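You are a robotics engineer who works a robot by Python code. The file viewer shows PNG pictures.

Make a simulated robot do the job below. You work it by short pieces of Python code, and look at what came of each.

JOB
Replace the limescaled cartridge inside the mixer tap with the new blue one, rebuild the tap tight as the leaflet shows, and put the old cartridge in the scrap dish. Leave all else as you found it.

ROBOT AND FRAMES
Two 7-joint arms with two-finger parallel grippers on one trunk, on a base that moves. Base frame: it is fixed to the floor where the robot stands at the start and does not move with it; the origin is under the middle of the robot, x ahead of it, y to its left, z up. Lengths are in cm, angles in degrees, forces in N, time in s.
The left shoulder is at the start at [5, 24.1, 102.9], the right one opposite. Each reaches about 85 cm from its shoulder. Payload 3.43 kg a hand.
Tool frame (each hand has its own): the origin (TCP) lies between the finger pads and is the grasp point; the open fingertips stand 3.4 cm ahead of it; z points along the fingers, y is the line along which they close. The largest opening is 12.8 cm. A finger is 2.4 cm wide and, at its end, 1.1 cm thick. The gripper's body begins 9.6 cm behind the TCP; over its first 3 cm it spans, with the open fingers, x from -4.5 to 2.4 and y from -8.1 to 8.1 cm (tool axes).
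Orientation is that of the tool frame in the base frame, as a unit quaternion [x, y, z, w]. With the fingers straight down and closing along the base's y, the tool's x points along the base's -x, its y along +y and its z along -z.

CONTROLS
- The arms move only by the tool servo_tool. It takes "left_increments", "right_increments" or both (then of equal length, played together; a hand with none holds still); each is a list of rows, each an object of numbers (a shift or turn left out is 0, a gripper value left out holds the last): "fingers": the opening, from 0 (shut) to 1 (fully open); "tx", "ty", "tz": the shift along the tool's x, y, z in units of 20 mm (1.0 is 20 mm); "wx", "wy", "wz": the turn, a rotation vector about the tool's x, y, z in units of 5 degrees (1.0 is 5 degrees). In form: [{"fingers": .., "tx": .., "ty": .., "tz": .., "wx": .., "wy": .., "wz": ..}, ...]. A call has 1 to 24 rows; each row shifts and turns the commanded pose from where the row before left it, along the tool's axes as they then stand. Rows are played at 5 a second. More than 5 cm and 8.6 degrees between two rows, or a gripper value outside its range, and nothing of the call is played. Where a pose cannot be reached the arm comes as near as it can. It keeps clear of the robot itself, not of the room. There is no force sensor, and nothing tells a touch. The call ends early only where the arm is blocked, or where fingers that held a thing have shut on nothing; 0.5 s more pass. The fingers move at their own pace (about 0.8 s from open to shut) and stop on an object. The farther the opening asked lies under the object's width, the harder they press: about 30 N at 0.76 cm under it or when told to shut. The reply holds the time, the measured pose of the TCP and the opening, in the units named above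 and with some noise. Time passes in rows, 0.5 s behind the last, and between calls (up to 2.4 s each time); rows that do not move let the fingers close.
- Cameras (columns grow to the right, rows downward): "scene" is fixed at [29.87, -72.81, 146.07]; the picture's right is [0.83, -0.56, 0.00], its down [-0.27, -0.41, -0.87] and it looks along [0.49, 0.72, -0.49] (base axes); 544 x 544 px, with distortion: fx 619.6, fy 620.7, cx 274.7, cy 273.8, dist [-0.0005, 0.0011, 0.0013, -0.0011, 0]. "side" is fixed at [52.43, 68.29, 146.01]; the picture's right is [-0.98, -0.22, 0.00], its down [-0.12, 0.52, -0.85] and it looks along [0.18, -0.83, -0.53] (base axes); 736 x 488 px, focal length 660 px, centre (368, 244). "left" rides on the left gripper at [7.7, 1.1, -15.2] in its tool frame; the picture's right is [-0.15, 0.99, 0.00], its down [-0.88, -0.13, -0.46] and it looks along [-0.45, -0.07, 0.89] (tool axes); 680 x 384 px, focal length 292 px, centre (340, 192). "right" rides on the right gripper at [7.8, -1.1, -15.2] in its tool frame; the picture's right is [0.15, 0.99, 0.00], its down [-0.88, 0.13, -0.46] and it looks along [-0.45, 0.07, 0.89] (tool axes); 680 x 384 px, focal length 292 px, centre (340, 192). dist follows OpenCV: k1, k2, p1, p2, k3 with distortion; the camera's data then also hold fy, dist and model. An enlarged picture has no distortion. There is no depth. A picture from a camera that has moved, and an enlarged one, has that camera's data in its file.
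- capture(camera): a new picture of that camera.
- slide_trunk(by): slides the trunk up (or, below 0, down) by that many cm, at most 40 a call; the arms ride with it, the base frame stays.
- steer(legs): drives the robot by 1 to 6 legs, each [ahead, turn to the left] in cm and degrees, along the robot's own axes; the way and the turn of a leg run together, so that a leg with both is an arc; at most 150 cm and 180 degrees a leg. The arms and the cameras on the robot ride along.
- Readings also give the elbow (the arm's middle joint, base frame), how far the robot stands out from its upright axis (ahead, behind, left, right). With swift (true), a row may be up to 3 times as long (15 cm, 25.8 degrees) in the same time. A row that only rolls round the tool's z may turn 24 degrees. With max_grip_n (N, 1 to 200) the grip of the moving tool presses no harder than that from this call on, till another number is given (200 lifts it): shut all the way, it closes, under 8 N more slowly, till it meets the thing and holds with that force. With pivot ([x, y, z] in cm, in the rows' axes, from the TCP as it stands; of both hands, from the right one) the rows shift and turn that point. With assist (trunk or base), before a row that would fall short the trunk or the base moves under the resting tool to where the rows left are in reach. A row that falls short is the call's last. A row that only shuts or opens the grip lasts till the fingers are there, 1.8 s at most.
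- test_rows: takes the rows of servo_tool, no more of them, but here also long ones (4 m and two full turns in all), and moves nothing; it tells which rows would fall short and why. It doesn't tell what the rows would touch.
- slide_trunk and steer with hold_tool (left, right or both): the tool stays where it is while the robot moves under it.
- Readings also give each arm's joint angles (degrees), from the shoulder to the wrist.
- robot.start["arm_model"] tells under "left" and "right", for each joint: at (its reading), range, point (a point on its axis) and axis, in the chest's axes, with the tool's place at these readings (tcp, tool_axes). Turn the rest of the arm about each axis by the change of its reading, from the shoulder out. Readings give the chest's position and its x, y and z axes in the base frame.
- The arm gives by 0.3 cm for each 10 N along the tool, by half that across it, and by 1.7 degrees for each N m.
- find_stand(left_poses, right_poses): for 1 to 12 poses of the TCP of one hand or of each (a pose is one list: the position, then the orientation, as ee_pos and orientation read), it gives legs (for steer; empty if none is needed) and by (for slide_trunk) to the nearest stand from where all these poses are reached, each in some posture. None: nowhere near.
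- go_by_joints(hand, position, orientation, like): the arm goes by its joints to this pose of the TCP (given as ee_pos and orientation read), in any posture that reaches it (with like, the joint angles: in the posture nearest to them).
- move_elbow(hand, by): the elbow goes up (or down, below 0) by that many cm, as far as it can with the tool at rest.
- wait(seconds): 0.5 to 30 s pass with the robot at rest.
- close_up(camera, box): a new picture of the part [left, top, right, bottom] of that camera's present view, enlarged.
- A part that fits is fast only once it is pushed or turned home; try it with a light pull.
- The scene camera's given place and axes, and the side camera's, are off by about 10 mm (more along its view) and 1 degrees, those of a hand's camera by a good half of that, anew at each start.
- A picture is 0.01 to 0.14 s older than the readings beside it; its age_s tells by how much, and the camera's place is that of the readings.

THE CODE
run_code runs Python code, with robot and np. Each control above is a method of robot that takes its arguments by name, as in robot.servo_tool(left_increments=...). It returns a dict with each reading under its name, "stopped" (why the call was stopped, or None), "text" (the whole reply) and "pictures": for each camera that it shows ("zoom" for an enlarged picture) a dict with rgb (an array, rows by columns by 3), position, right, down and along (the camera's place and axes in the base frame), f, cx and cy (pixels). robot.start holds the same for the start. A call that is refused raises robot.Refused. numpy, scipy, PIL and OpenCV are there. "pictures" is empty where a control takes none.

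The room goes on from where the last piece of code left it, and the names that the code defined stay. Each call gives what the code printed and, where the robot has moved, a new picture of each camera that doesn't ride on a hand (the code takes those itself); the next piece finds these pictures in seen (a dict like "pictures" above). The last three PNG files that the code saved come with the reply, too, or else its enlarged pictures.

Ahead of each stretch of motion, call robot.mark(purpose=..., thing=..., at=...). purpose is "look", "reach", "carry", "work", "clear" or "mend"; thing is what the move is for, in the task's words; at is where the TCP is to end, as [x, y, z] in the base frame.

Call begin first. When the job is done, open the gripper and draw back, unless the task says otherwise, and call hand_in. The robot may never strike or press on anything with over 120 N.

Request:
begin()

```text
The code runs in /workdir/runs/start0.
clock: 0.0
left_ee_pos: [36.44, 7.62, 116.32]
left_orientation: [-0.002, 1.0, -0.002, 0.0]
left_width: 12.81
left_joint angles: [139.7, 17.3, -90.0, 73.3, 134.4, -115.2, 66.5]
left_elbow: [24.52, 31.51, 125.73]
right_ee_pos: [33.35, -16.66, 114.22]
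right_orientation: [0.0, 1.0, 0.0, 0.0]
right_width: 12.78
right_joint angles: [142.2, 35.1, -91.7, 90.9, -43.8, 115.2, -114.0]
right_elbow: [21.39, -40.22, 123.81]
trunk travel left (down, up): [-20.0, 20.1]
robot x, y, heading: [0.06, -0.17, 0.3]
stands out: [41.0, 28.0, 37.6, 46.5]
chest position: [0.03, -0.07, 102.96]
chest axes: [[1.0, 0.0, 0.0], [0.0, 1.0, 0.0], [0.0, 0.0, 1.0]]
at 0 s; pictures: scene, side
```

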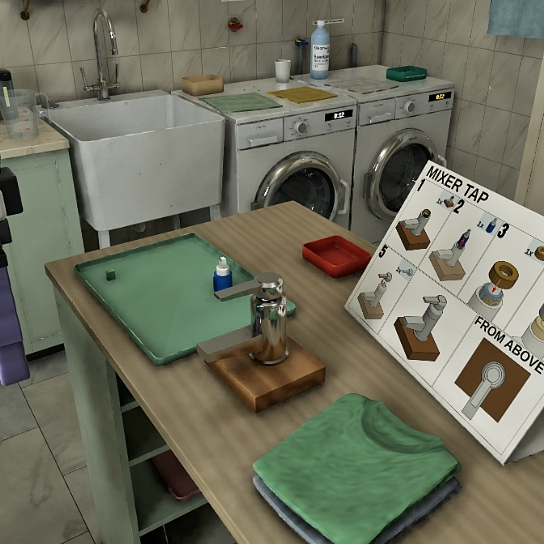

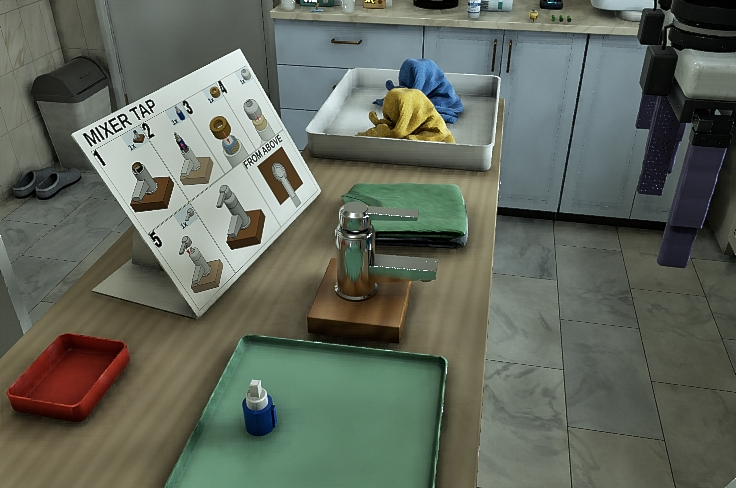

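```python
from PIL import Image
import cv2
def save(r,name,key='zoom'):
    Image.fromarray(np.asarray(r['pictures'][key]['rgb']).astype('uint8')).save(name)
r=robot.close_up(camera='scene',box=[340,150,544,470]); save(r,'a.png'); print(r['text'], r['pictures']['zoom']['rgb'].shape)
r=robot.close_up(camera='side',box=[70,40,330,320]); save(r,'b.png')
r=robot.close_up(camera='side',box=[300,185,450,345]); save(r,'c.png')
print(robot.start.keys()); print(robot.start['arm_model'])
```

```text
1.70 times; it has an f, cx and cy of its own (544, 544, 3)
dict_keys(['stopped', 'text', 'clock', 'left_ee_pos', 'left_orientation', 'left_width', 'left_joint angles', 'left_elbow', 'right_ee_pos', 'right_orientation', 'right_width', 'right_joint angles', 'right_elbow', 'trunk travel left (down, up)', 'robot x, y, heading', 'stands out', 'chest position', 'chest axes', 'pictures', 'arm_model'])
{'left': {'at': [139.67, 17.29, -90.04, 73.27, 134.37, -115.17, 66.47], 'range': [[-66.0, 170.0], [-23.0, 147.0], [-147.0, 147.0], [2.0, 144.0], [-164.0, 164.0], [-115.0, 115.0], [-172.0, 172.0]], 'point': [[5.0, 17.67, 0.0], [5.0, 24.11, 0.0], [10.75, 26.88, 6.77], [24.54, 31.42, 23.02], [29.1, 24.58, 28.37], [36.5, 7.68, 37.06], [36.49, 7.67, 31.56]], 'axis': [[0.0, -1.0, 0.0], [-0.7623, 0.0, 0.6472], [-0.618, -0.2973, -0.7278], [0.7621, 0.0007, -0.6474], [-0.3627, 0.8288, -0.4261], [-0.9163, -0.4005, 0.001], [0.0006, 0.0012, 1.0]], 'slides': [False, False, False, False, False, False, False], 'tcp': [36.48, 7.65, 13.46], 'tool_axes': [[-1.0, -0.0014, 0.0006], [-0.0014, 1.0, -0.0012], [-0.0006, -0.0012, -1.0]]}, 'right': {'at': [142.19, 35.05, -91.72, 90.88, -43.8, 115.16, -113.99], 'range': [[-66.0, 170.0], [-23.0, 147.0], [-147.0, 147.0], [2.0, 144.0], [-164.0, 164.0], [-115.0, 115.0], [-172.0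, 172.0]], 'point': [[5.0, -17.68, 0.0], [5.0, -24.12, 0.0], [9.67, -29.46, 6.02], [21.31, -40.28, 20.92], [25.86, -33.47, 26.31], [33.36, -16.6, 34.98], [33.36, -16.6, 29.48]], 'axis': [[0.0, -1.0, 0.0], [0.7901, 0.0, -0.613], [0.5019, -0.5743, 0.6468], [-0.7791, 0.0246, 0.6264], [0.3679, 0.827, 0.4251], [-0.9136, 0.4065, -0.0001], [0.0001, -0.0001, -1.0]], 'slides': [False, False, False, False, False, False, False], 'tcp': [33.36, -16.6, 11.38], 'tool_axes': [[-1.0, -0.0001, -0.0001], [-0.0001, 1.0, -0.0001], [0.0001, -0.0001, -1.0]]}}
at 0 s; pictures: a.png, b.png, c.png
```

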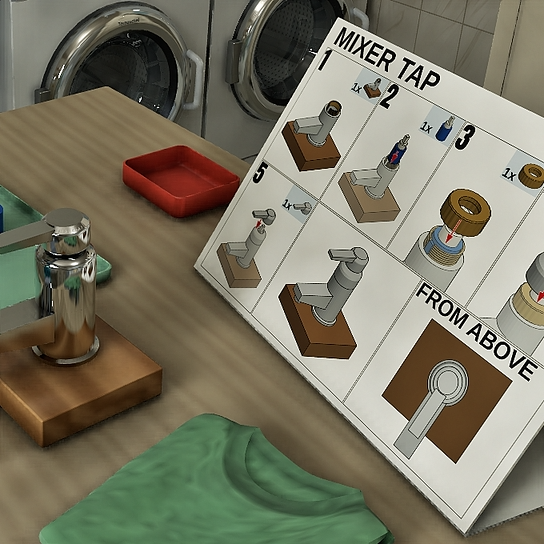

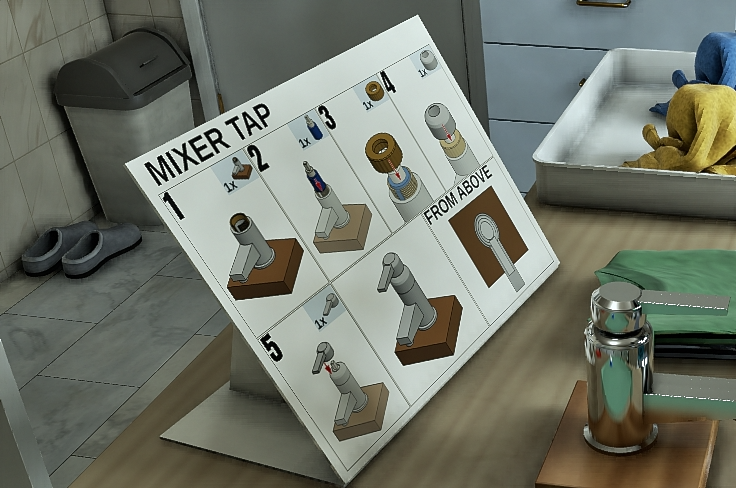

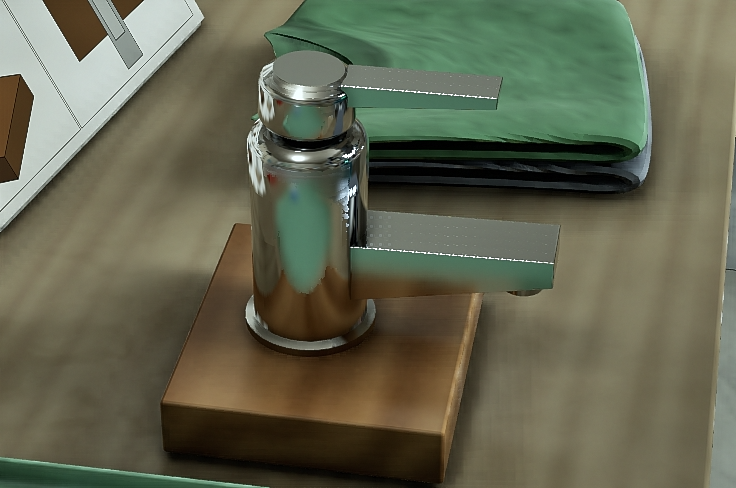

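```python
r=robot.close_up(camera='scene',box=[385,175,485,285]); save(r,'a.png')
r=robot.close_up(camera='scene',box=[454,230,544,350]); save(r,'b.png')
r=robot.close_up(camera='side',box=[190,60,290,180]); save(r,'c.png')
```

```text
at 0 s; pictures: a.png, b.png, c.png
```

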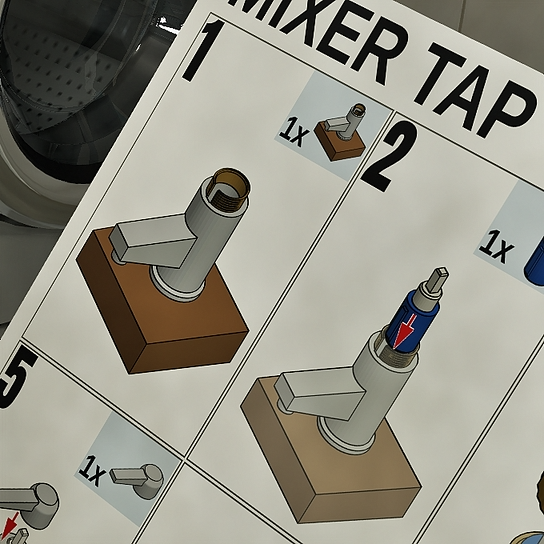

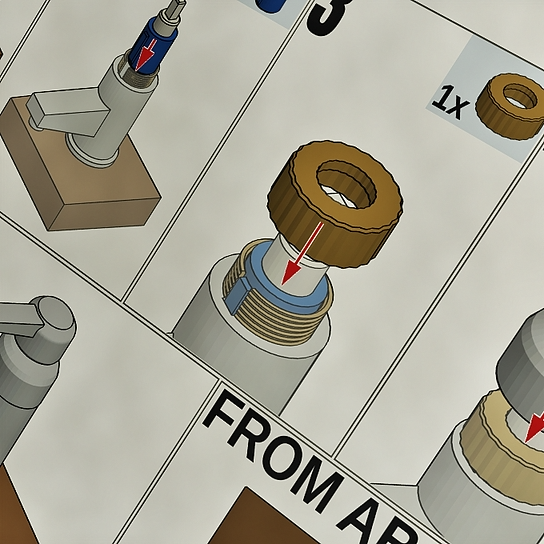

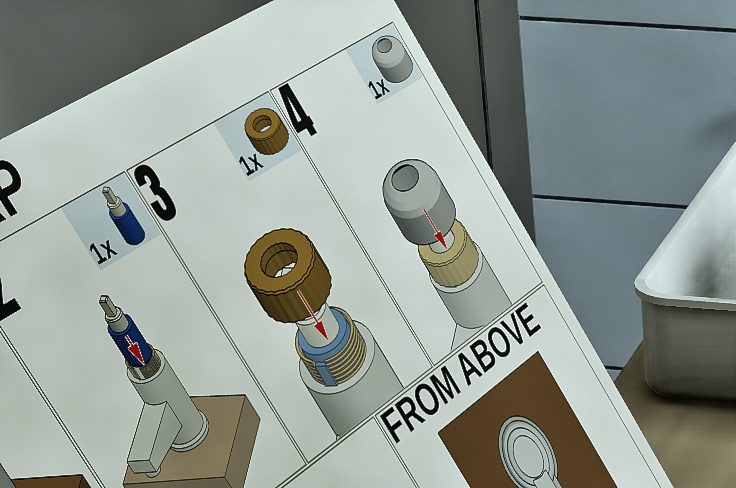

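```python
r=robot.close_up(camera='side',box=[115,110,225,220]); save(r,'a.png')
r=robot.close_up(camera='side',box=[220,370,300,445]); save(r,'b.png')
r=robot.close_up(camera='scene',box=[195,245,255,305]); save(r,'c.png')
```

```text
at 0 s; pictures: a.png, b.png, c.png
```

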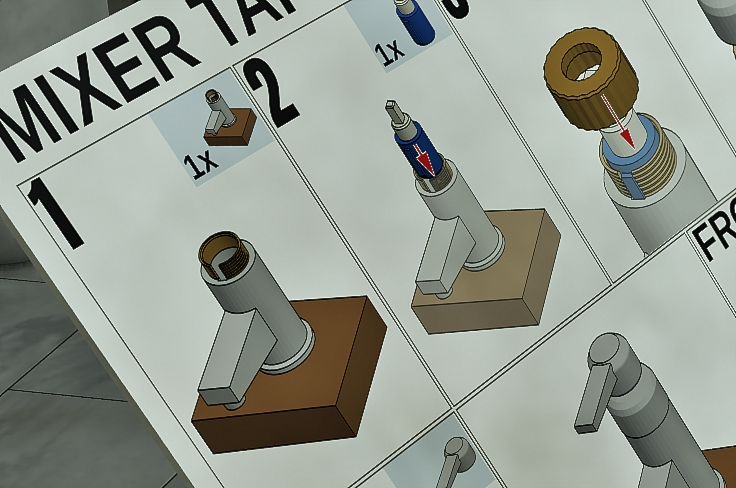

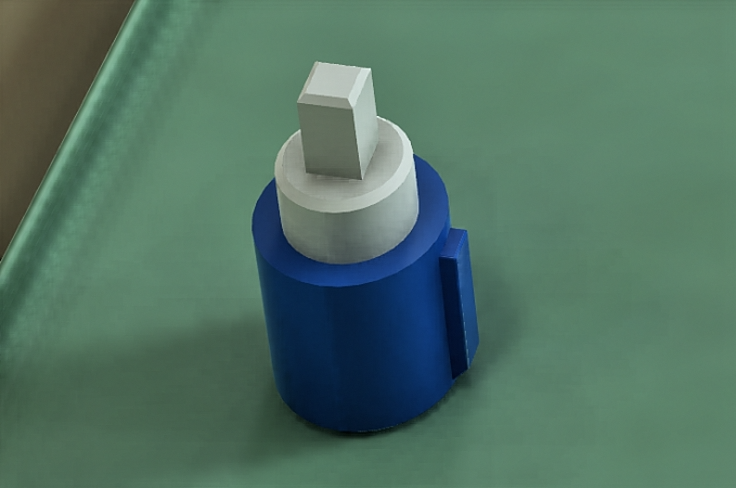

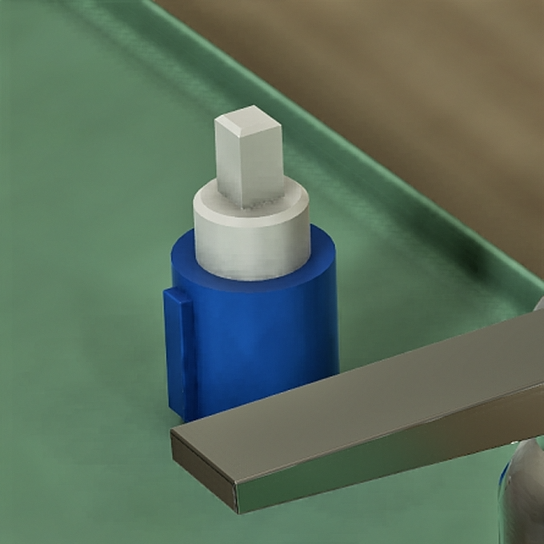

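```python
r=robot.capture(camera='left'); save(r,'a.png','left'); L0=r['pictures']['left']; print({k:v for k,v in L0.items() if k!='rgb'})
r=robot.capture(camera='right'); save(r,'b.png','right'); R0=r['pictures']['right']
r=robot.close_up(camera='scene',box=[70,230,170,330]); save(r,'c.png')
print({k:v for k,v in r['pictures']['zoom'].items() if k!='rgb'})
for c in ['scene','side']: print({k:v for k,v in robot.start['pictures'][c].items() if k!='rgb'})
```

```text
{'position': array([ 28.74,   8.7 , 131.46]), 'right': array([ 0.1452,  0.9894, -0.0013]), 'down': array([ 0.8808, -0.1287,  0.4557]), 'along': array([ 0.4508, -0.0673, -0.8901]), 'f': 291.5, 'cx': 340.0, 'cy': 192.0, 'age_s': 0.017}
{'position': array([ 29.87, -72.81, 146.07]), 'right': array([ 0.8303, -0.5574,  0.    ]), 'down': array([-0.2742, -0.4085, -0.8706]), 'along': array([ 0.4852,  0.7228, -0.492 ]), 'f': 3375.3, 'cx': 1113.9, 'cy': 238.6, 'age_s': 0.026}
{'position': array([ 29.87, -72.81, 146.07]), 'right': array([ 0.8303, -0.5574,  0.    ]), 'down': array([-0.2742, -0.4085, -0.8706]), 'along': array([ 0.4852,  0.7228, -0.492 ]), 'f': 619.6, 'cx': 274.7, 'cy': 273.8, 'fy': 620.7, 'dist': array([-0.0005,  0.0011,  0.0013, -0.0011,  0.    ]), 'model': 'radial', 'age_s': 0.026}
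{'position': array([ 52.43,  68.29, 146.01]), 'right': array([-0.976 , -0.2178,  0.    ]), 'down': array([-0.1154,  0.5172, -0.848 ]), 'along': array([ 0.1847, -0.8277, -0.5299]), 'f': 659.9, 'cx': 368.0, 'cy': 244.0, 'age_s': 0.037}
at 0 s; pictures: a.png, b.png, c.png
```

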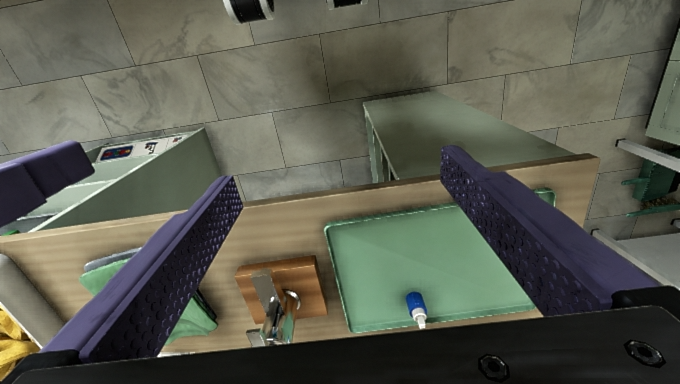

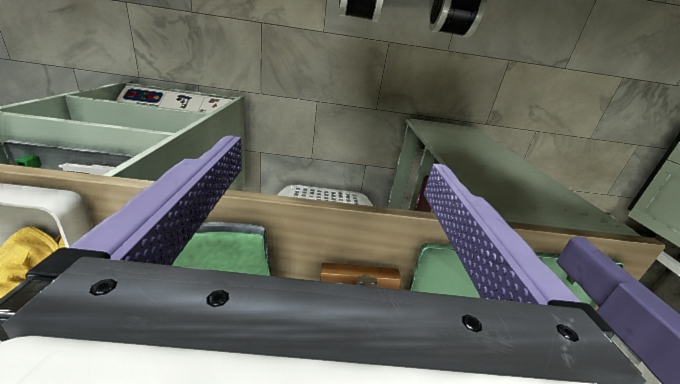

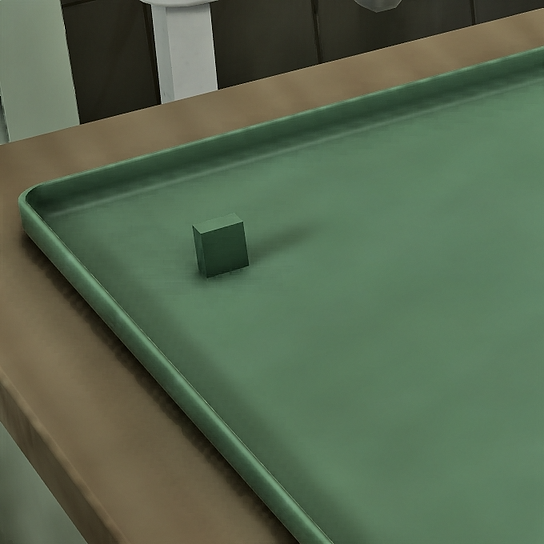

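```python
from scipy.spatial.transform import Rotation as Rot
import pickle
def cam(p): return {k:v for k,v in p.items() if k!='rgb'}
def ray(p,u,v):
    fy=p.get('fy',p['f'])
    x=(u-p['cx'])/p['f']; y=(v-p['cy'])/fy
    if 'dist' in p:
        K=np.array([[p['f'],0,p['cx']],[0,fy,p['cy']],[0,0,1.]])
        x,y=cv2.undistortPoints(np.array([[[u,v]]],float),K,np.array(p['dist'],float))[0,0]
    d=np.array(p['along'])+x*np.array(p['right'])+y*np.array(p['down'])
    return np.array(p['position'],float),d/np.linalg.norm(d)
def proj(p,X):
    d=np.array(X,float)-p['position']
    z=d@p['along']
    return np.array([p['cx']+p['f']*(d@p['right'])/z, p['cy']+p.get('fy',p['f'])*(d@p['down'])/z]).T
def tri(*rays):
    A=np.zeros((3,3));b=np.zeros(3)
    for o,d in rays:
        M=np.eye(3)-np.outer(d,d);A+=M;b+=M@o
    X=np.linalg.solve(A,b)
    return X,[float(np.linalg.norm(np.cross(X-o,d))) for o,d in rays]
def onz(p,u,v,z):
    o,d=ray(p,u,v); return o+d*(z-o[2])/d[2]
def zoom(c,box,name=None):
    r=robot.close_up(camera=c,box=[float(x) for x in box]); p=r['pictures']['zoom']
    if name: Image.fromarray(p['rgb'].astype('uint8')).save(name)
    return p
np.set_printoptions(precision=2,suppress=True)
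SC=robot.start['pictures']['scene']; SD=robot.start['pictures']['side']
z1=zoom('scene',[185,260,335,420],'a.png')
z2=zoom('side',[290,190,450,350],'b.png')
z3=zoom('left',[220,240,340,360],'c.png')
```

```text
at 0 s; pictures: a.png, b.png, c.png
```

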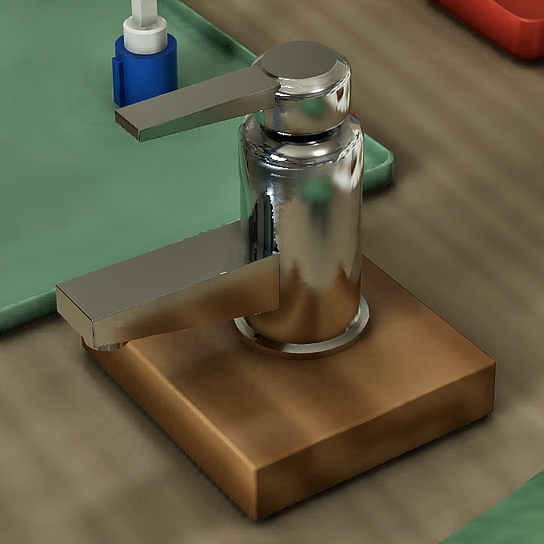

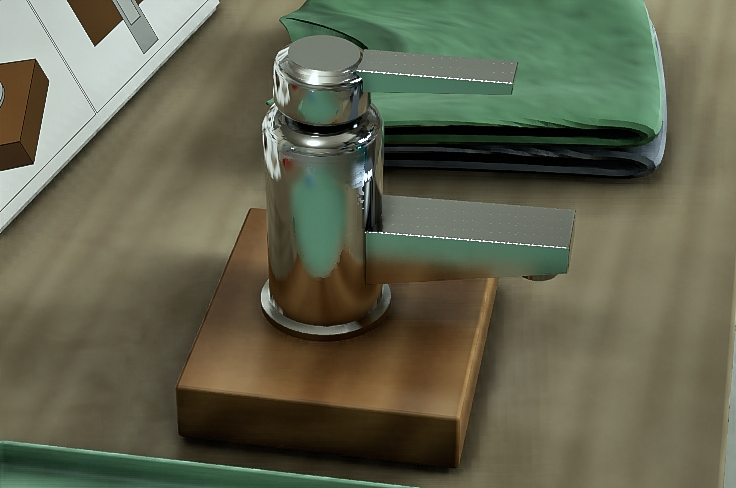

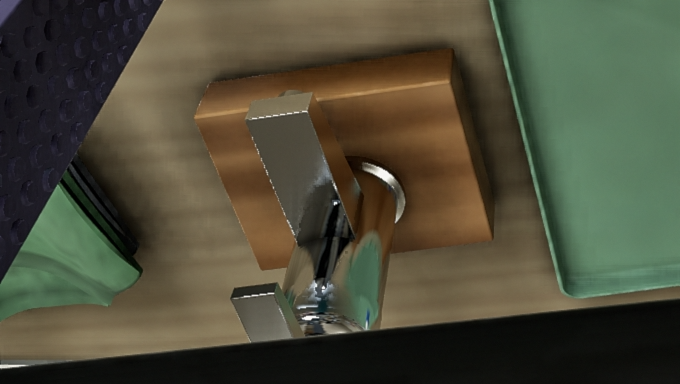

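```python
obs={'A':[(z1,256,469),(z3,195,118)],'B':[(z2,459,418),(z3,449,80)],'C':[(z2,177,387),(z3,493,239)],'D':[(z1,495,362),(z2,249,209),(z3,262,270)],
'spR':[(z1,93,320),(z2,575,210),(z3,246,119)],'spL':[(z1,56,285),(z2,569,247),(z3,307,110)],
'lvR':[(z1,138,129),(z2,518,61),(z3,231,298)],'lvL':[(z1,115,110),(z2,514,82),(z3,275,292)],'top':[(z1,298,59),(z2,325,52)],
'Ab':[(z1,256,520),(z3,210,82)],'Bb':[(z2,457,467),(z3,451,48)]}
for k,o in obs.items():
    X,e=tri(*[ray(*a) for a in o]); print(k,X,np.array(e))
z4=zoom('scene',[195,245,255,305],'a.png');z5=zoom('side',[220,370,300,445],'b.png');z6=zoom('left',[385,280,445,340],'c.png')
```

```text
A [ 64.51 -16.77  89.63] [0.32 0.32]
B [63.8  -1.15 89.38] [0.55 0.55]
C [76.75 -0.67 89.49] [0.72 0.72]
D [ 77.38 -16.09  89.14] [0.48 0.6  1.01]
spR [ 60.28 -10.77  94.77] [0.13 0.6  0.51]
spL [60.2  -7.64 94.7 ] [0.18 0.6  0.49]
lvR [ 63.19 -10.14 102.73] [0.24 0.61 0.76]
lvL [ 63.16  -8.19 102.67] [0.29 0.64 0.76]
top [ 71.44  -8.96 102.36] [0.09 0.09]
Ab [ 64.42 -16.71  86.79] [0.2 0.2]
Bb [63.85 -1.28 86.43] [0.56 0.56]
at 0 s; pictures: a.png, b.png, c.png
```

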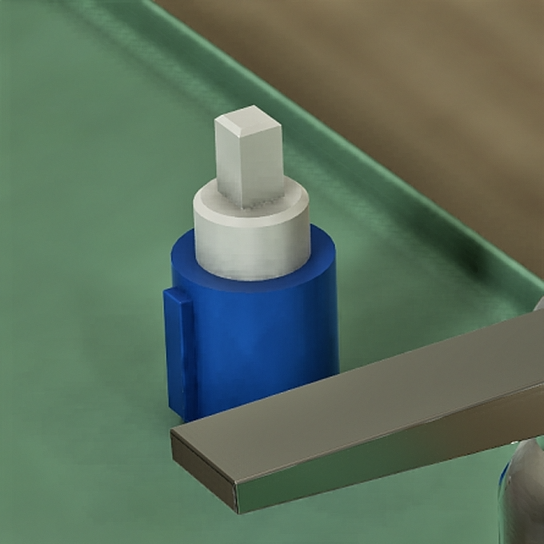

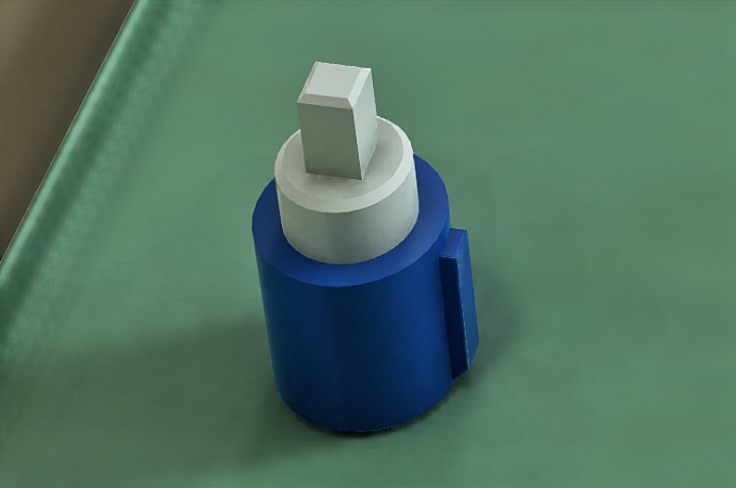

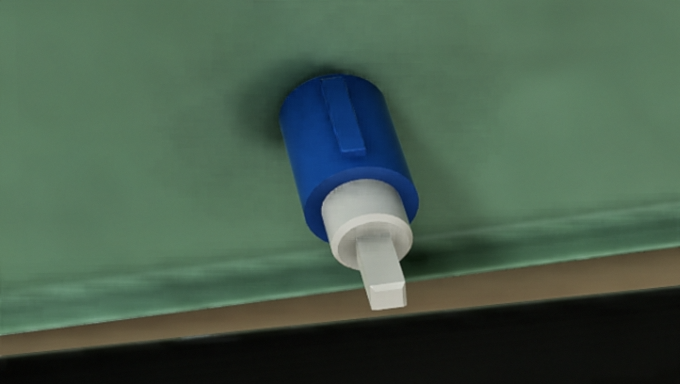

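```python
print('stem top',tri(ray(z4,248,120),ray(z5,335,80),ray(z6,388,299)))
zt=86.6
for n,p,u,v,z in [('dish',SC,337,250,89),('dish',SD,70,370,89),('edge',SC,45,264,zt),('edge',SC,243,543,zt),('edge',SD,478,487,zt),('edge',SD,499,170,zt),('block',SC,110,279,87),('tray',SC,75,266,88),('tray',SC,158,361,88),('tray',SC,194,233,88),('tray',SD,447,356,88),('tray',SD,245,335,88),('leaf',SD,198,317,zt),('leaf',SD,320,192,zt),('wheel',L0,250,20,5),('wheel',R0,455,33,5),('wheel',R0,360,17,5),('cab',L0,364,100,0),('cab',L0,204,127,0),('bask',R0,325,186,30)]:
    print(n,onz(p,u,v,z))
print('leaf top',tri(ray(SC,429,160),ray(SD,72,133)))
r=robot.capture(camera='side'); print(r.keys(), r['text'])
z7=zoom('side',[600,100,736,280],'a.png'); z8=zoom('scene',[0,280,110,390],'b.png'); z9=zoom('left',[180,120,500,260],'c.png')
```

```text
stem top (array([77.95, 16.77, 92.89]), [0.7106482863590903, 0.8323305902584882, 1.1646060633807445])
dish [101.95  12.11  89.  ]
dish [102.15  16.33  89.  ]
edge [52.52 43.58 86.6 ]
edge [ 52.06 -33.5   86.6 ]
edge [50.98 20.77 86.6 ]
edge [ 52.96 -58.64  86.6 ]
block [60.92 29.83 87.  ]
tray [56.59 36.76 88.  ]
tray [57.34  0.03 88.  ]
tray [82.65 37.02 88.  ]
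tray [56.59  2.35 88.  ]
tray [83.88  4.1  88.  ]
leaf [92.76  0.24 86.6 ]
leaf [ 86.4  -41.09  86.6 ]
wheel [ 16.32 -23.7    5.  ]
wheel [16.1  24.41  5.  ]
wheel [ 16.24 -11.77   5.  ]
cab [52.23 15.66  0.  ]
cab [ 53.5  -57.65   0.  ]
bask [ 74.35 -16.36  30.  ]
leaf top (array([108.48,  -3.34, 111.54]), [0.5673511491572228, 0.5673511491571903])
dict_keys(['stopped', 'text', 'taken', 'pictures']) taken
at 0 s; pictures: a.png, b.png, c.png
```

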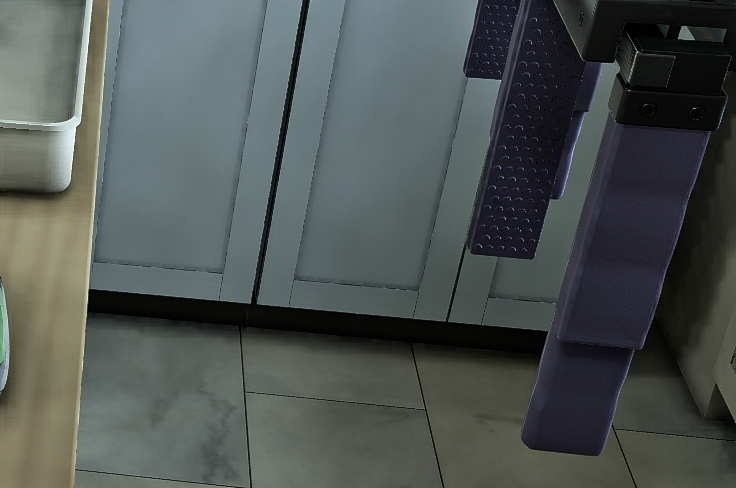

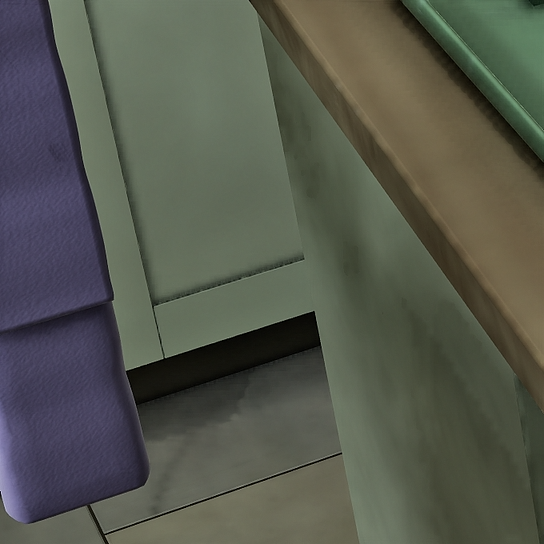

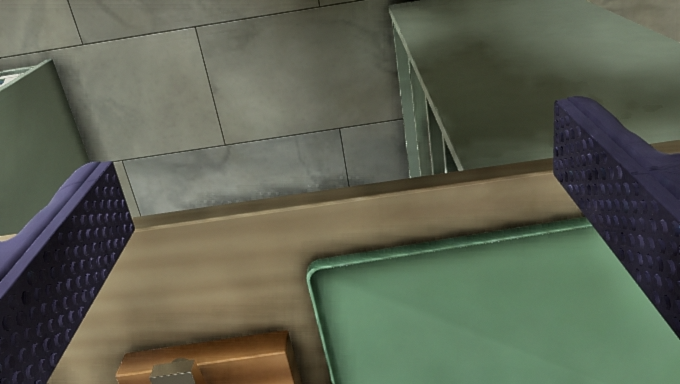

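```python
Q0=Rot.from_quat([0,1,0,0])
def ori(yaw=0,pitch=0):
    # pitch>0: fingers lean toward +x (before yaw); yaw about base z
    return Rot.from_euler('z',yaw,degrees=True)*Rot.from_euler('y',-pitch,degrees=True)*Q0
print(ori(0,30).apply([0,0,1]))
def pose(p,R): return [float(x) for x in list(p)+list(R.as_quat())]
P=[pose([71.4,-9,98],ori(0)),pose([71.4,-9,112],ori(0)),pose([78,16.8,93],ori(0)),pose([67.5,30,91],ori(0)),pose([64,10,91],ori(0))]
print(robot.find_stand(left_poses=P)['text'])
for pt in (0,20,35,50):
    print(pt,robot.find_stand(left_poses=P+[pose([100,14,93],ori(0,pt))])['text'])
za=zoom('right',[320,0,520,80],'a.png'); zb=zoom('left',[200,0,400,80],'b.png')
```

```text
[ 0.5   0.   -0.87]
legs: [[0.0, -26.6], [33.54, 0.0], [0.0, 26.6]]
by: 10.0
0 legs: [[0.0, -21.8], [40.39, 0.0], [0.0, 21.8]]
by: 20.0
20 legs: [[0.0, -14.0], [30.92, 0.0], [0.0, -1.0]]
by: 10.0
35 legs: [[0.0, -26.6], [33.54, 0.0], [0.0, 11.6]]
by: 0.0
50 legs: [[0.0, -26.6], [33.54, 0.0], [0.0, 26.6]]
by: 10.0
at 0 s; pictures: scene, side, a.png, b.png
```

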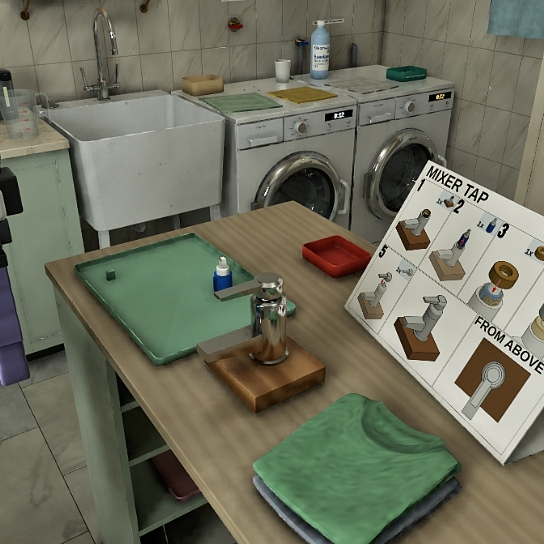

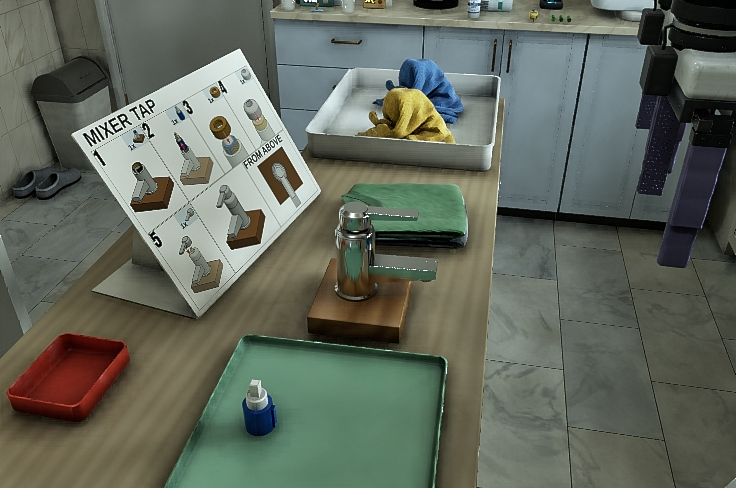

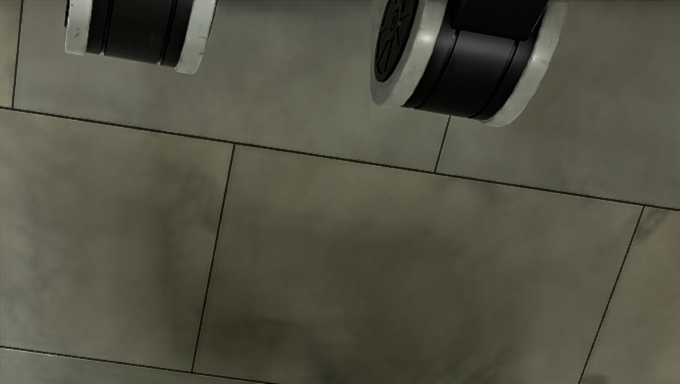

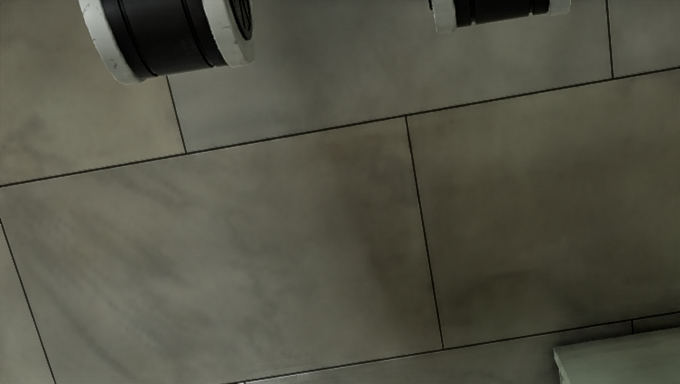

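```python
from scipy.optimize import least_squares
AM=robot.start['arm_model']
def fk(h,q):
    m=AM[h]; R=np.eye(3); t=np.zeros(3); pts=[]
    for i in range(7):
        a=np.array(m['axis'][i]);a=a/np.linalg.norm(a); p=np.array(m['point'][i])
        pts.append(R@p+t)
        Ri=Rot.from_rotvec(a*np.radians(q[i]-m['at'][i])).as_matrix()
        t=R@(p-Ri@p)+t; R=R@Ri
    return R@np.array(m['tcp'])+t, R@np.array(m['tool_axes']).T, pts
def ik(h,p,R,stand,q0=None,margin=3):
    x,y,hd,cz=stand; Rc=Rot.from_euler('z',hd,degrees=True)
    pl=Rc.inv().apply(np.array(p,float)-[x,y,cz]); Rl=(Rc.inv()*R).as_matrix()
    rg=np.array(AM[h]['range']); lo=rg[:,0]+margin; hi=rg[:,1]-margin
    q0=np.clip(np.array(AM[h]['at'] if q0 is None else q0,float),lo+.1,hi-.1)
    def f(q):
        P,M,_=fk(h,q)
        return np.r_[P-pl,30*Rot.from_matrix(M@Rl.T).as_rotvec(),0.002*(q-q0)]
    s=least_squares(f,q0,bounds=(lo,hi))
    el=Rc.apply(fk(h,s.x)[2][3])+[x,y,cz]
    return s.x,float(np.linalg.norm(s.fun[:6])),el
print(tri(ray(za,130,65),ray(zb,185,72)),tri(ray(za,445,115),ray(zb,500,20)))
for st in [(25,0,0,118),(25,-8,0,118),(25,-8,0,112),(25,-4,-15,116)]:
    print(st)
    for p,R in [([71.4,-9,98],ori(0)),([71.4,-9,112],ori(0)),([78,16.8,93],ori(0)),([67.5,30,91],ori(0)),([64,10,91],ori(0)),([100,14,92],ori(0,30)),([100,14,92],ori(0,40))]:
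        q,e,el=ik('left',p,R,st); print('  ',p,q.round(0),round(e,2),el.round(0))
    for p,R in [([62,-9,93.5],ori(0,70)),([62,-9,93.5],ori(0,50)),([71.4,-9,93],ori(70,75)),([71.4,-9,98],ori(0))]:
        q,e,el=ik('right',p,R,st); print('  R',p,q.round(0),round(e,2),el.round(0))
```

```text
(array([ 19.75, -13.84,  39.03]), [0.3597539781082966, 0.3597539781082919]) (array([19.68, 11.78, 38.97]), [0.5923277257605721, 0.592327725760573])
(25, 0, 0, 118)
   [71.4, -9, 98] [ 107.   -8. -108.   67.  114.  -79.   69.] 0.0 [ 59.  18. 127.]
   [71.4, -9, 112] [ 119.  -10. -101.   55.  123.  -94.   63.] 0.0 [ 57.  17. 132.]
   [78, 16.8, 93] [ 103.   29. -113.   82.  104.  -76.   49.] 0.0 [ 57.  38. 124.]
   [67.5, 30, 91] [ 108.   60. -119.  110.   94.  -75.   48.] 0.0 [ 47.  50. 122.]
   [64, 10, 91] [ 104.   29. -113.  113.   96.  -71.   80.] 0.0 [ 57.  38. 124.]
   [100, 14, 92] [  93.    6. -117.   35.   97.  -51.   34.] 0.0 [ 61.  25. 118.]
   [100, 14, 92] [  95.   12. -121.   53.   78.  -41.   56.] 0.0 [ 61.  29. 120.]
  R [62, -9, 93.5] [ 106.  -16. -144.  141. -145.  112.   -9.] 0.26 [ 59. -14. 125.]
  R [62, -9, 93.5] [ 101.   12. -124.  141. -143.   99.  -43.] 1.39 [ 60. -29. 123.]
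  R [71.4, -9, 93] [  96.   54. -135.  108. -131.  -27. -157.] 0.0 [ 49. -48. 118.]
  R [71.4, -9, 98] [ 110.   24. -110.   95.  -72.   78. -114.] 0.0 [ 58. -35. 127.]
(25, -8, 0, 118)
   [71.4, -9, 98] [ 109.    7. -108.   82.  111.  -78.   70.] 0.0 [ 60.  18. 127.]
   [71.4, -9, 112] [ 120.    6. -101.   73.  121.  -92.   65.] 0.0 [ 57.  17. 133.]
   [78, 16.8, 93] [ 104.   39. -114.   84.  103.  -76.   41.] 0.0 [ 55.  34. 123.]
   [67.5, 30, 91] [ 110.   70. -120.  105.   94.  -77.   34.] 0.0 [ 42.  45. 121.]
   [64, 10, 91] [ 106.   44. -115.  118.   94.  -72.   71.] 0.0 [ 53.  36. 124.]
   [100, 14, 92] [  93.   16. -116.   41.   97.  -49.   28.] 0.0 [ 60.  23. 119.]
   [100, 14, 92] [  95.   23. -119.   57.   79.  -38.   49.] 0.0 [ 59.  27. 120.]
  R [62, -9, 93.5] [ 102.  -20. -133.  129. -140.  112.  -20.] 0.18 [ 58. -20. 123.]
  R [62, -9, 93.5] [  99.   -1. -117.  132. -136.  101.  -42.] 0.0 [ 61. -30. 122.]
  R [71.4, -9, 93] [  81.   48. -115.  109. -120.  -13. -169.] 0.0 [ 52. -54. 114.]
  R [71.4, -9, 98] [ 109.   10. -109.   85.  -70.   77. -111.] 0.0 [ 59. -36. 127.]
(25, -8, 0, 112)
   [71.4, -9, 98] [ 114.    7. -105.   80.  116.  -84.   68.] 0.0 [ 59.  18. 124.]
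   [71.4, -9, 112] [ 125.    3.  -99.   64.  124. -100.   61.] 0.0 [ 56.  16. 129.]
   [78, 16.8, 93] [ 109.   40. -112.   83.  106.  -83.   40.] 0.0 [ 54.  34. 120.]
   [67.5, 30, 91] [ 115.   70. -116.  106.   98.  -86.   33.] 0.0 [ 41.  45. 116.]
   [64, 10, 91] [ 113.   45. -111.  118.  102.  -78.   69.] 0.0 [ 52.  37. 120.]
   [100, 14, 92] [  99.   17. -114.   43.   98.  -55.   27.] 0.0 [ 60.  24. 116.]
   [100, 14, 92] [ 101.   24. -117.   60.   83.  -44.   45.] 0.0 [ 59.  27. 117.]
  R [62, -9, 93.5] [ 112.  -16. -123.  135. -134.  112.  -25.] 0.0 [ 58. -22. 122.]
  R [62, -9, 93.5] [ 109.    2. -108.  135. -125.   99.  -45.] 0.0 [ 60. -31. 122.]
  R [71.4, -9, 93] [  93.   50. -119.  115. -115.  -10. -167.] 0.0 [ 51. -55. 112.]
  R [71.4, -9, 98] [ 115.   11. -106.   83.  -64.   83. -113.] 0.0 [ 58. -36. 124.]
(25, -4, -15, 116)
   [71.4, -9, 98] [ 113.   21. -109.   93.  111.  -79.   81.] 0.0 [ 65.  20. 127.]
   [71.4, -9, 112] [ 124.   19. -103.   82.  122.  -94.   76.] 0.0 [ 62.  19. 133.]
   [78, 16.8, 93] [ 112.   60. -117.  101.   99.  -80.   52.] 0.0 [ 58.  39. 121.]
   [67.5, 30, 91] [ 113.   95. -115.  121.   87.  -90.   41.] 0.0 [ 44.  48. 115.]
   [64, 10, 91] [ 111.   60. -117.  131.   92.  -77.   83.] 0.0 [ 59.  39. 121.]
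   [100, 14, 92] [ 102.   42. -119.   69.   83.  -52.   49.] 0.0 [ 64.  30. 120.]
   [100, 14, 92] [ 101.   47. -118.   80.   63.  -48.   65.] 0.0 [ 63.  33. 119.]
  R [62, -9, 93.5] [ 100.  -14. -128.  130. -157.  108.  -38.] 0.0 [ 54. -28. 120.]
  R [62, -9, 93.5] [ 101.   -0. -112.  131. -140.   92.  -56.] 0.0 [ 54. -35. 121.]
  R [71.4, -9, 93] [  95.   27. -130.   97. -128.  -27. -149.] 0.0 [ 48. -48. 117.]
  R [71.4, -9, 98] [ 109.   -4. -106.   71.  -66.   81. -125.] 0.0 [ 53. -32. 126.]
at 0 s; pictures: none, as the robot has not moved
```

```python
np.set_printoptions(precision=4,suppress=True)
for i in range(4):
    p=robot.capture(camera='left')['pictures']['left']; print(p['position'],p['along'],p['right'])
np.set_printoptions(precision=2,suppress=True)
zf1=zoom('left',[190,150,290,230],'a.png'); zf2=zoom('left',[400,125,500,205],'b.png'); zf3=zoom('side',[630,170,720,275],'c.png')
```

```text
[ 28.74   8.7  131.46] [ 0.4508 -0.0673 -0.8901] [ 0.1452  0.9894 -0.0013]
[ 28.74   8.7  131.46] [ 0.4508 -0.0673 -0.8901] [ 0.1452  0.9894 -0.0013]
[ 28.74   8.7  131.46] [ 0.4508 -0.0673 -0.8901] [ 0.1452  0.9894 -0.0013]
[ 28.74   8.7  131.46] [ 0.4508 -0.0673 -0.8901] [ 0.1452  0.9894 -0.0013]
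at 0 s; pictures: a.png, b.png, c.png
```

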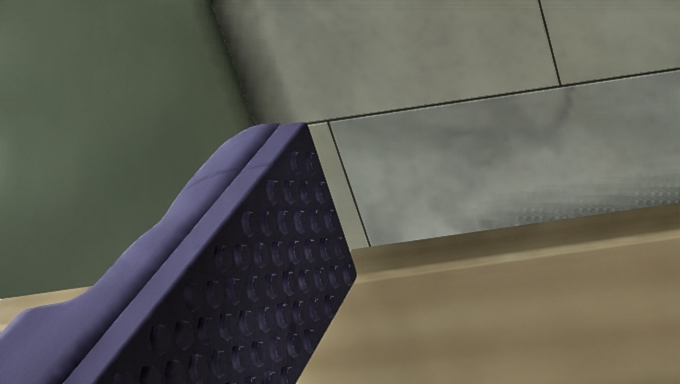

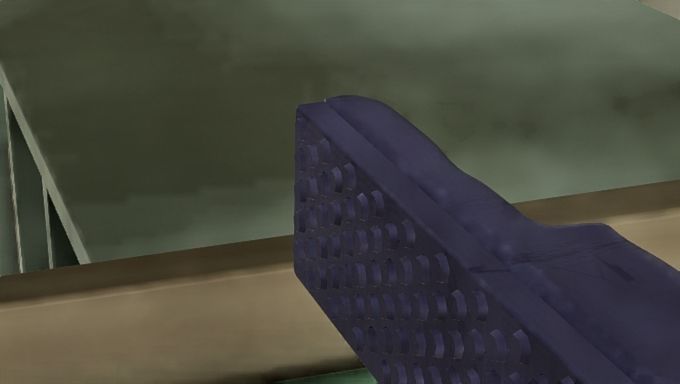

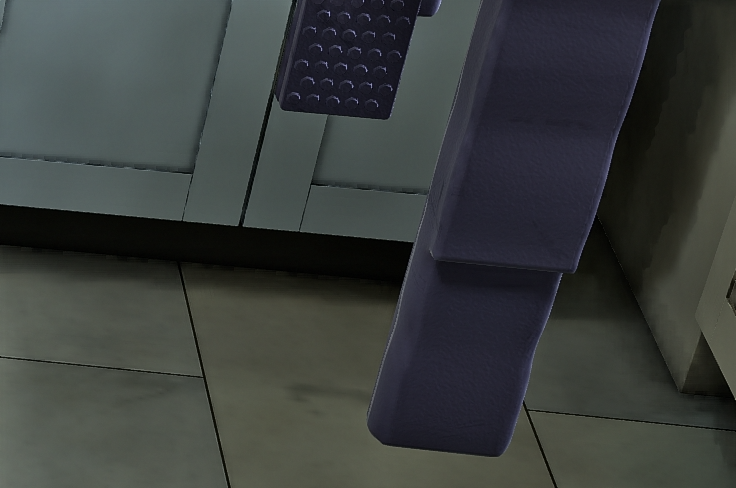

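```python
S=robot.start
def tool(r,h='left'): return np.array(r[h+'_ee_pos'],float),Rot.from_quat(r[h+'_orientation'])
tp,tR=tool(S)
print(tR.inv().apply(L0['position']-tp), tR.inv().apply(np.array([L0['right'],L0['down'],L0['along']])).round(4).tolist())
for p,u,v in [(zf1,306,122),(zf1,357,277),(zf2,296,105),(zf2,295,273)]:
    o,d=ray(p,u,v); o=tR.inv().apply(o-tp); d=tR.inv().apply(d); print(o+d*(3.4-o[2])/d[2])
for s in (1,-1): print(proj(zf3,tp+tR.apply([1.2*s,-6.4,3.4])))
print(robot.test_rows(left_increments=[{'tz':1}])['text'])
```

```text
[  7.7    1.05 -15.14] [[-0.1492, 0.9888, -0.0027], [-0.8803, -0.134, -0.4552], [-0.4505, -0.0655, 0.8904]]
[ 0.71 -7.46  3.4 ]
[-1.9  -7.51  3.4 ]
[0.63 6.79 3.4 ]
[-1.96  6.8   3.4 ]
[402.14 138.57]
[291.36 127.98]
every row is in reach
at 0 s; pictures: scene, side
```

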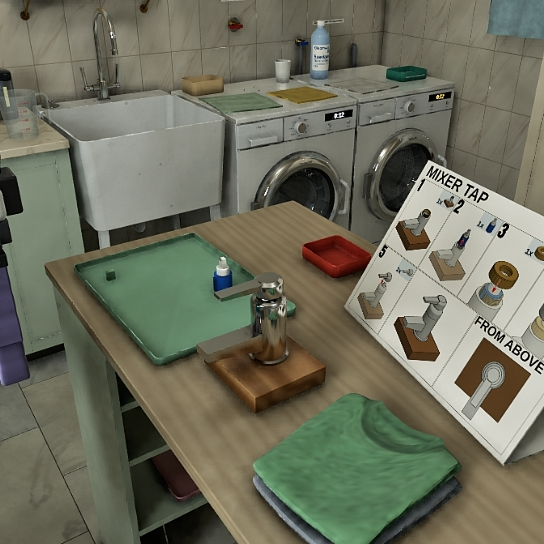

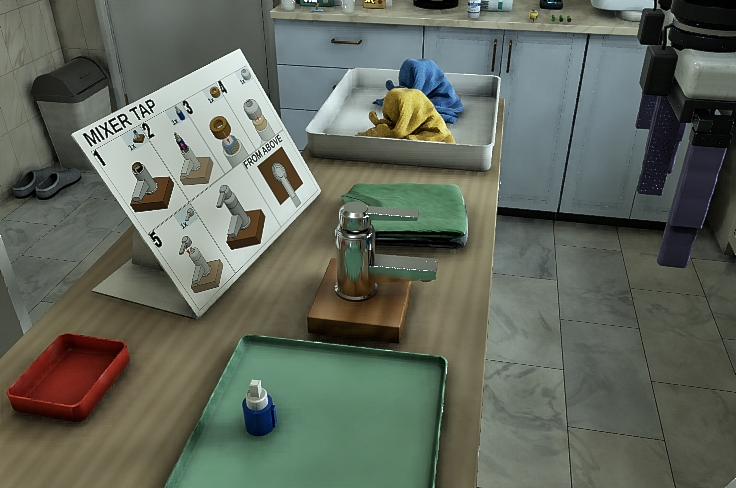

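```python
robot.mark(purpose='reach',thing='mixer tap lever',at=[61.4,7.6,116.3])
r=robot.slide_trunk(by=13,hold_tool='left'); print(r['text'])
r=robot.steer(legs=[[25,0]]); print(r['text'])
rA=r
L1=robot.capture(camera='left')['pictures']['left']; Image.fromarray(L1['rgb']).save('a.png')
```

```text
clock: 2.4
left_ee_pos: [36.31, 7.62, 116.27]
left_orientation: [-0.002, 1.0, -0.001, -0.001]
left_width: 12.81
left_joint angles: [130.9, 25.6, -94.5, 98.6, 128.6, -97.5, 74.2]
left_elbow: [27.04, 35.65, 134.81]
right_ee_pos: [33.33, -16.66, 127.17]
right_orientation: [0.0, 1.0, 0.0, 0.0]
right_width: 12.78
right_joint angles: [142.1, 35.1, -91.7, 91.1, -43.8, 115.0, -113.9]
right_elbow: [21.3, -40.37, 136.75]
trunk travel left (down, up): [-33.0, 7.1]
robot x, y, heading: [0.06, -0.17, 0.3]
stands out: [41.0, 28.0, 41.5, 46.5]
chest position: [-0.01, -0.09, 116.08]
chest axes: [[1.0, 0.0, 0.0], [0.0, 1.0, 0.0], [0.0, 0.0, 1.0]]
clock: 4.5
left_ee_pos: [61.34, 7.71, 116.3]
left_orientation: [-0.003, 1.0, -0.002, -0.001]
left_width: 12.81
left_joint angles: [131.0, 25.5, -94.5, 98.4, 128.6, -97.6, 74.2]
left_elbow: [51.47, 35.77, 134.8]
right_ee_pos: [58.16, -16.51, 127.25]
right_orientation: [-0.001, 1.0, 0.0, 0.0]
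right_width: 12.78
right_joint angles: [142.2, 35.1, -91.7, 91.0, -43.8, 115.1, -113.9]
right_elbow: [46.35, -39.86, 137.19]
trunk travel left (down, up): [-33.0, 7.1]
robot x, y, heading: [24.91, -0.22, -0.0]
stands out: [41.0, 28.0, 41.5, 46.5]
chest position: [24.92, 0.09, 115.88]
chest axes: [[1.0, 0.0017, -0.0005], [-0.0017, 1.0, 0.0], [0.0005, 0.0, 1.0]]
at 5 s; pictures: scene, side, a.png
```

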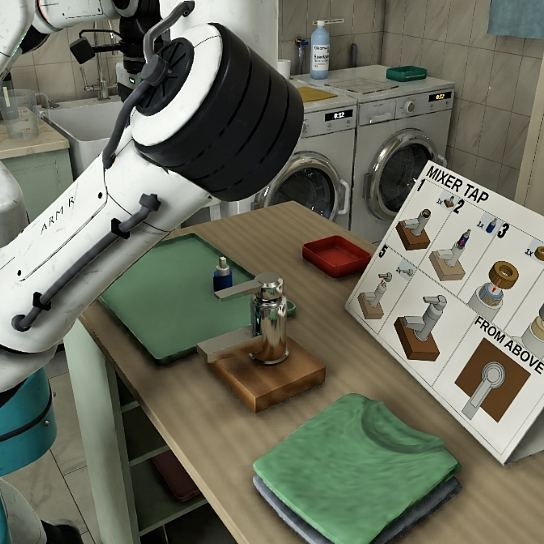

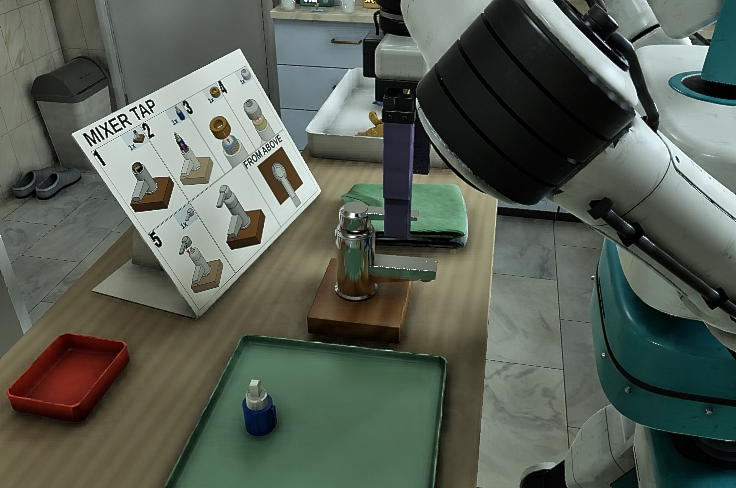

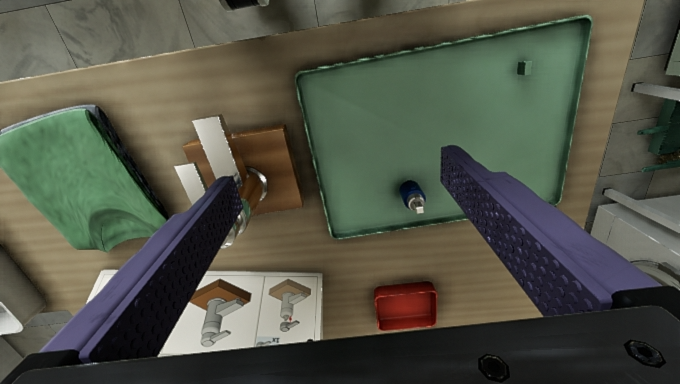

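```python
y1=zoom('left',[165,105,315,225],'a.png'); y2=zoom('left',[380,165,444,229],'b.png'); y3=zoom('left',[490,36,554,100],'c.png')
```

```text
at 5 s; pictures: a.png, b.png, c.png
```

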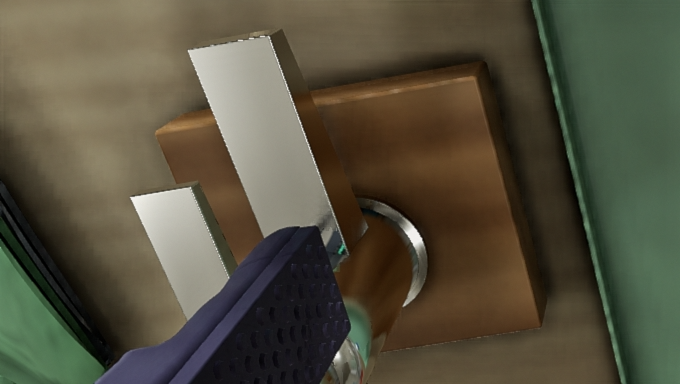

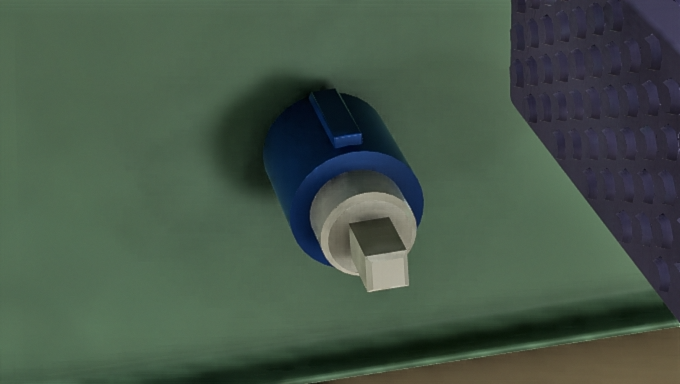

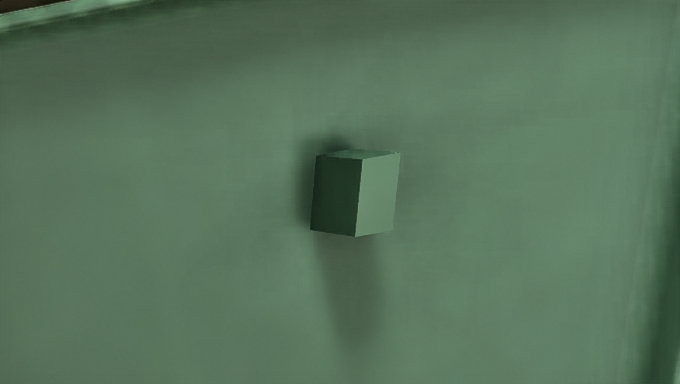

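```python
R1=robot.capture(camera='right')['pictures']['right']; Image.fromarray(R1['rgb']).save('a.png')
y4=zoom('side',[360,160,442,242],'b.png'); y5=zoom('left',[365,270,445,340],'c.png')
```

```text
at 5 s; pictures: a.png, b.png, c.png
```

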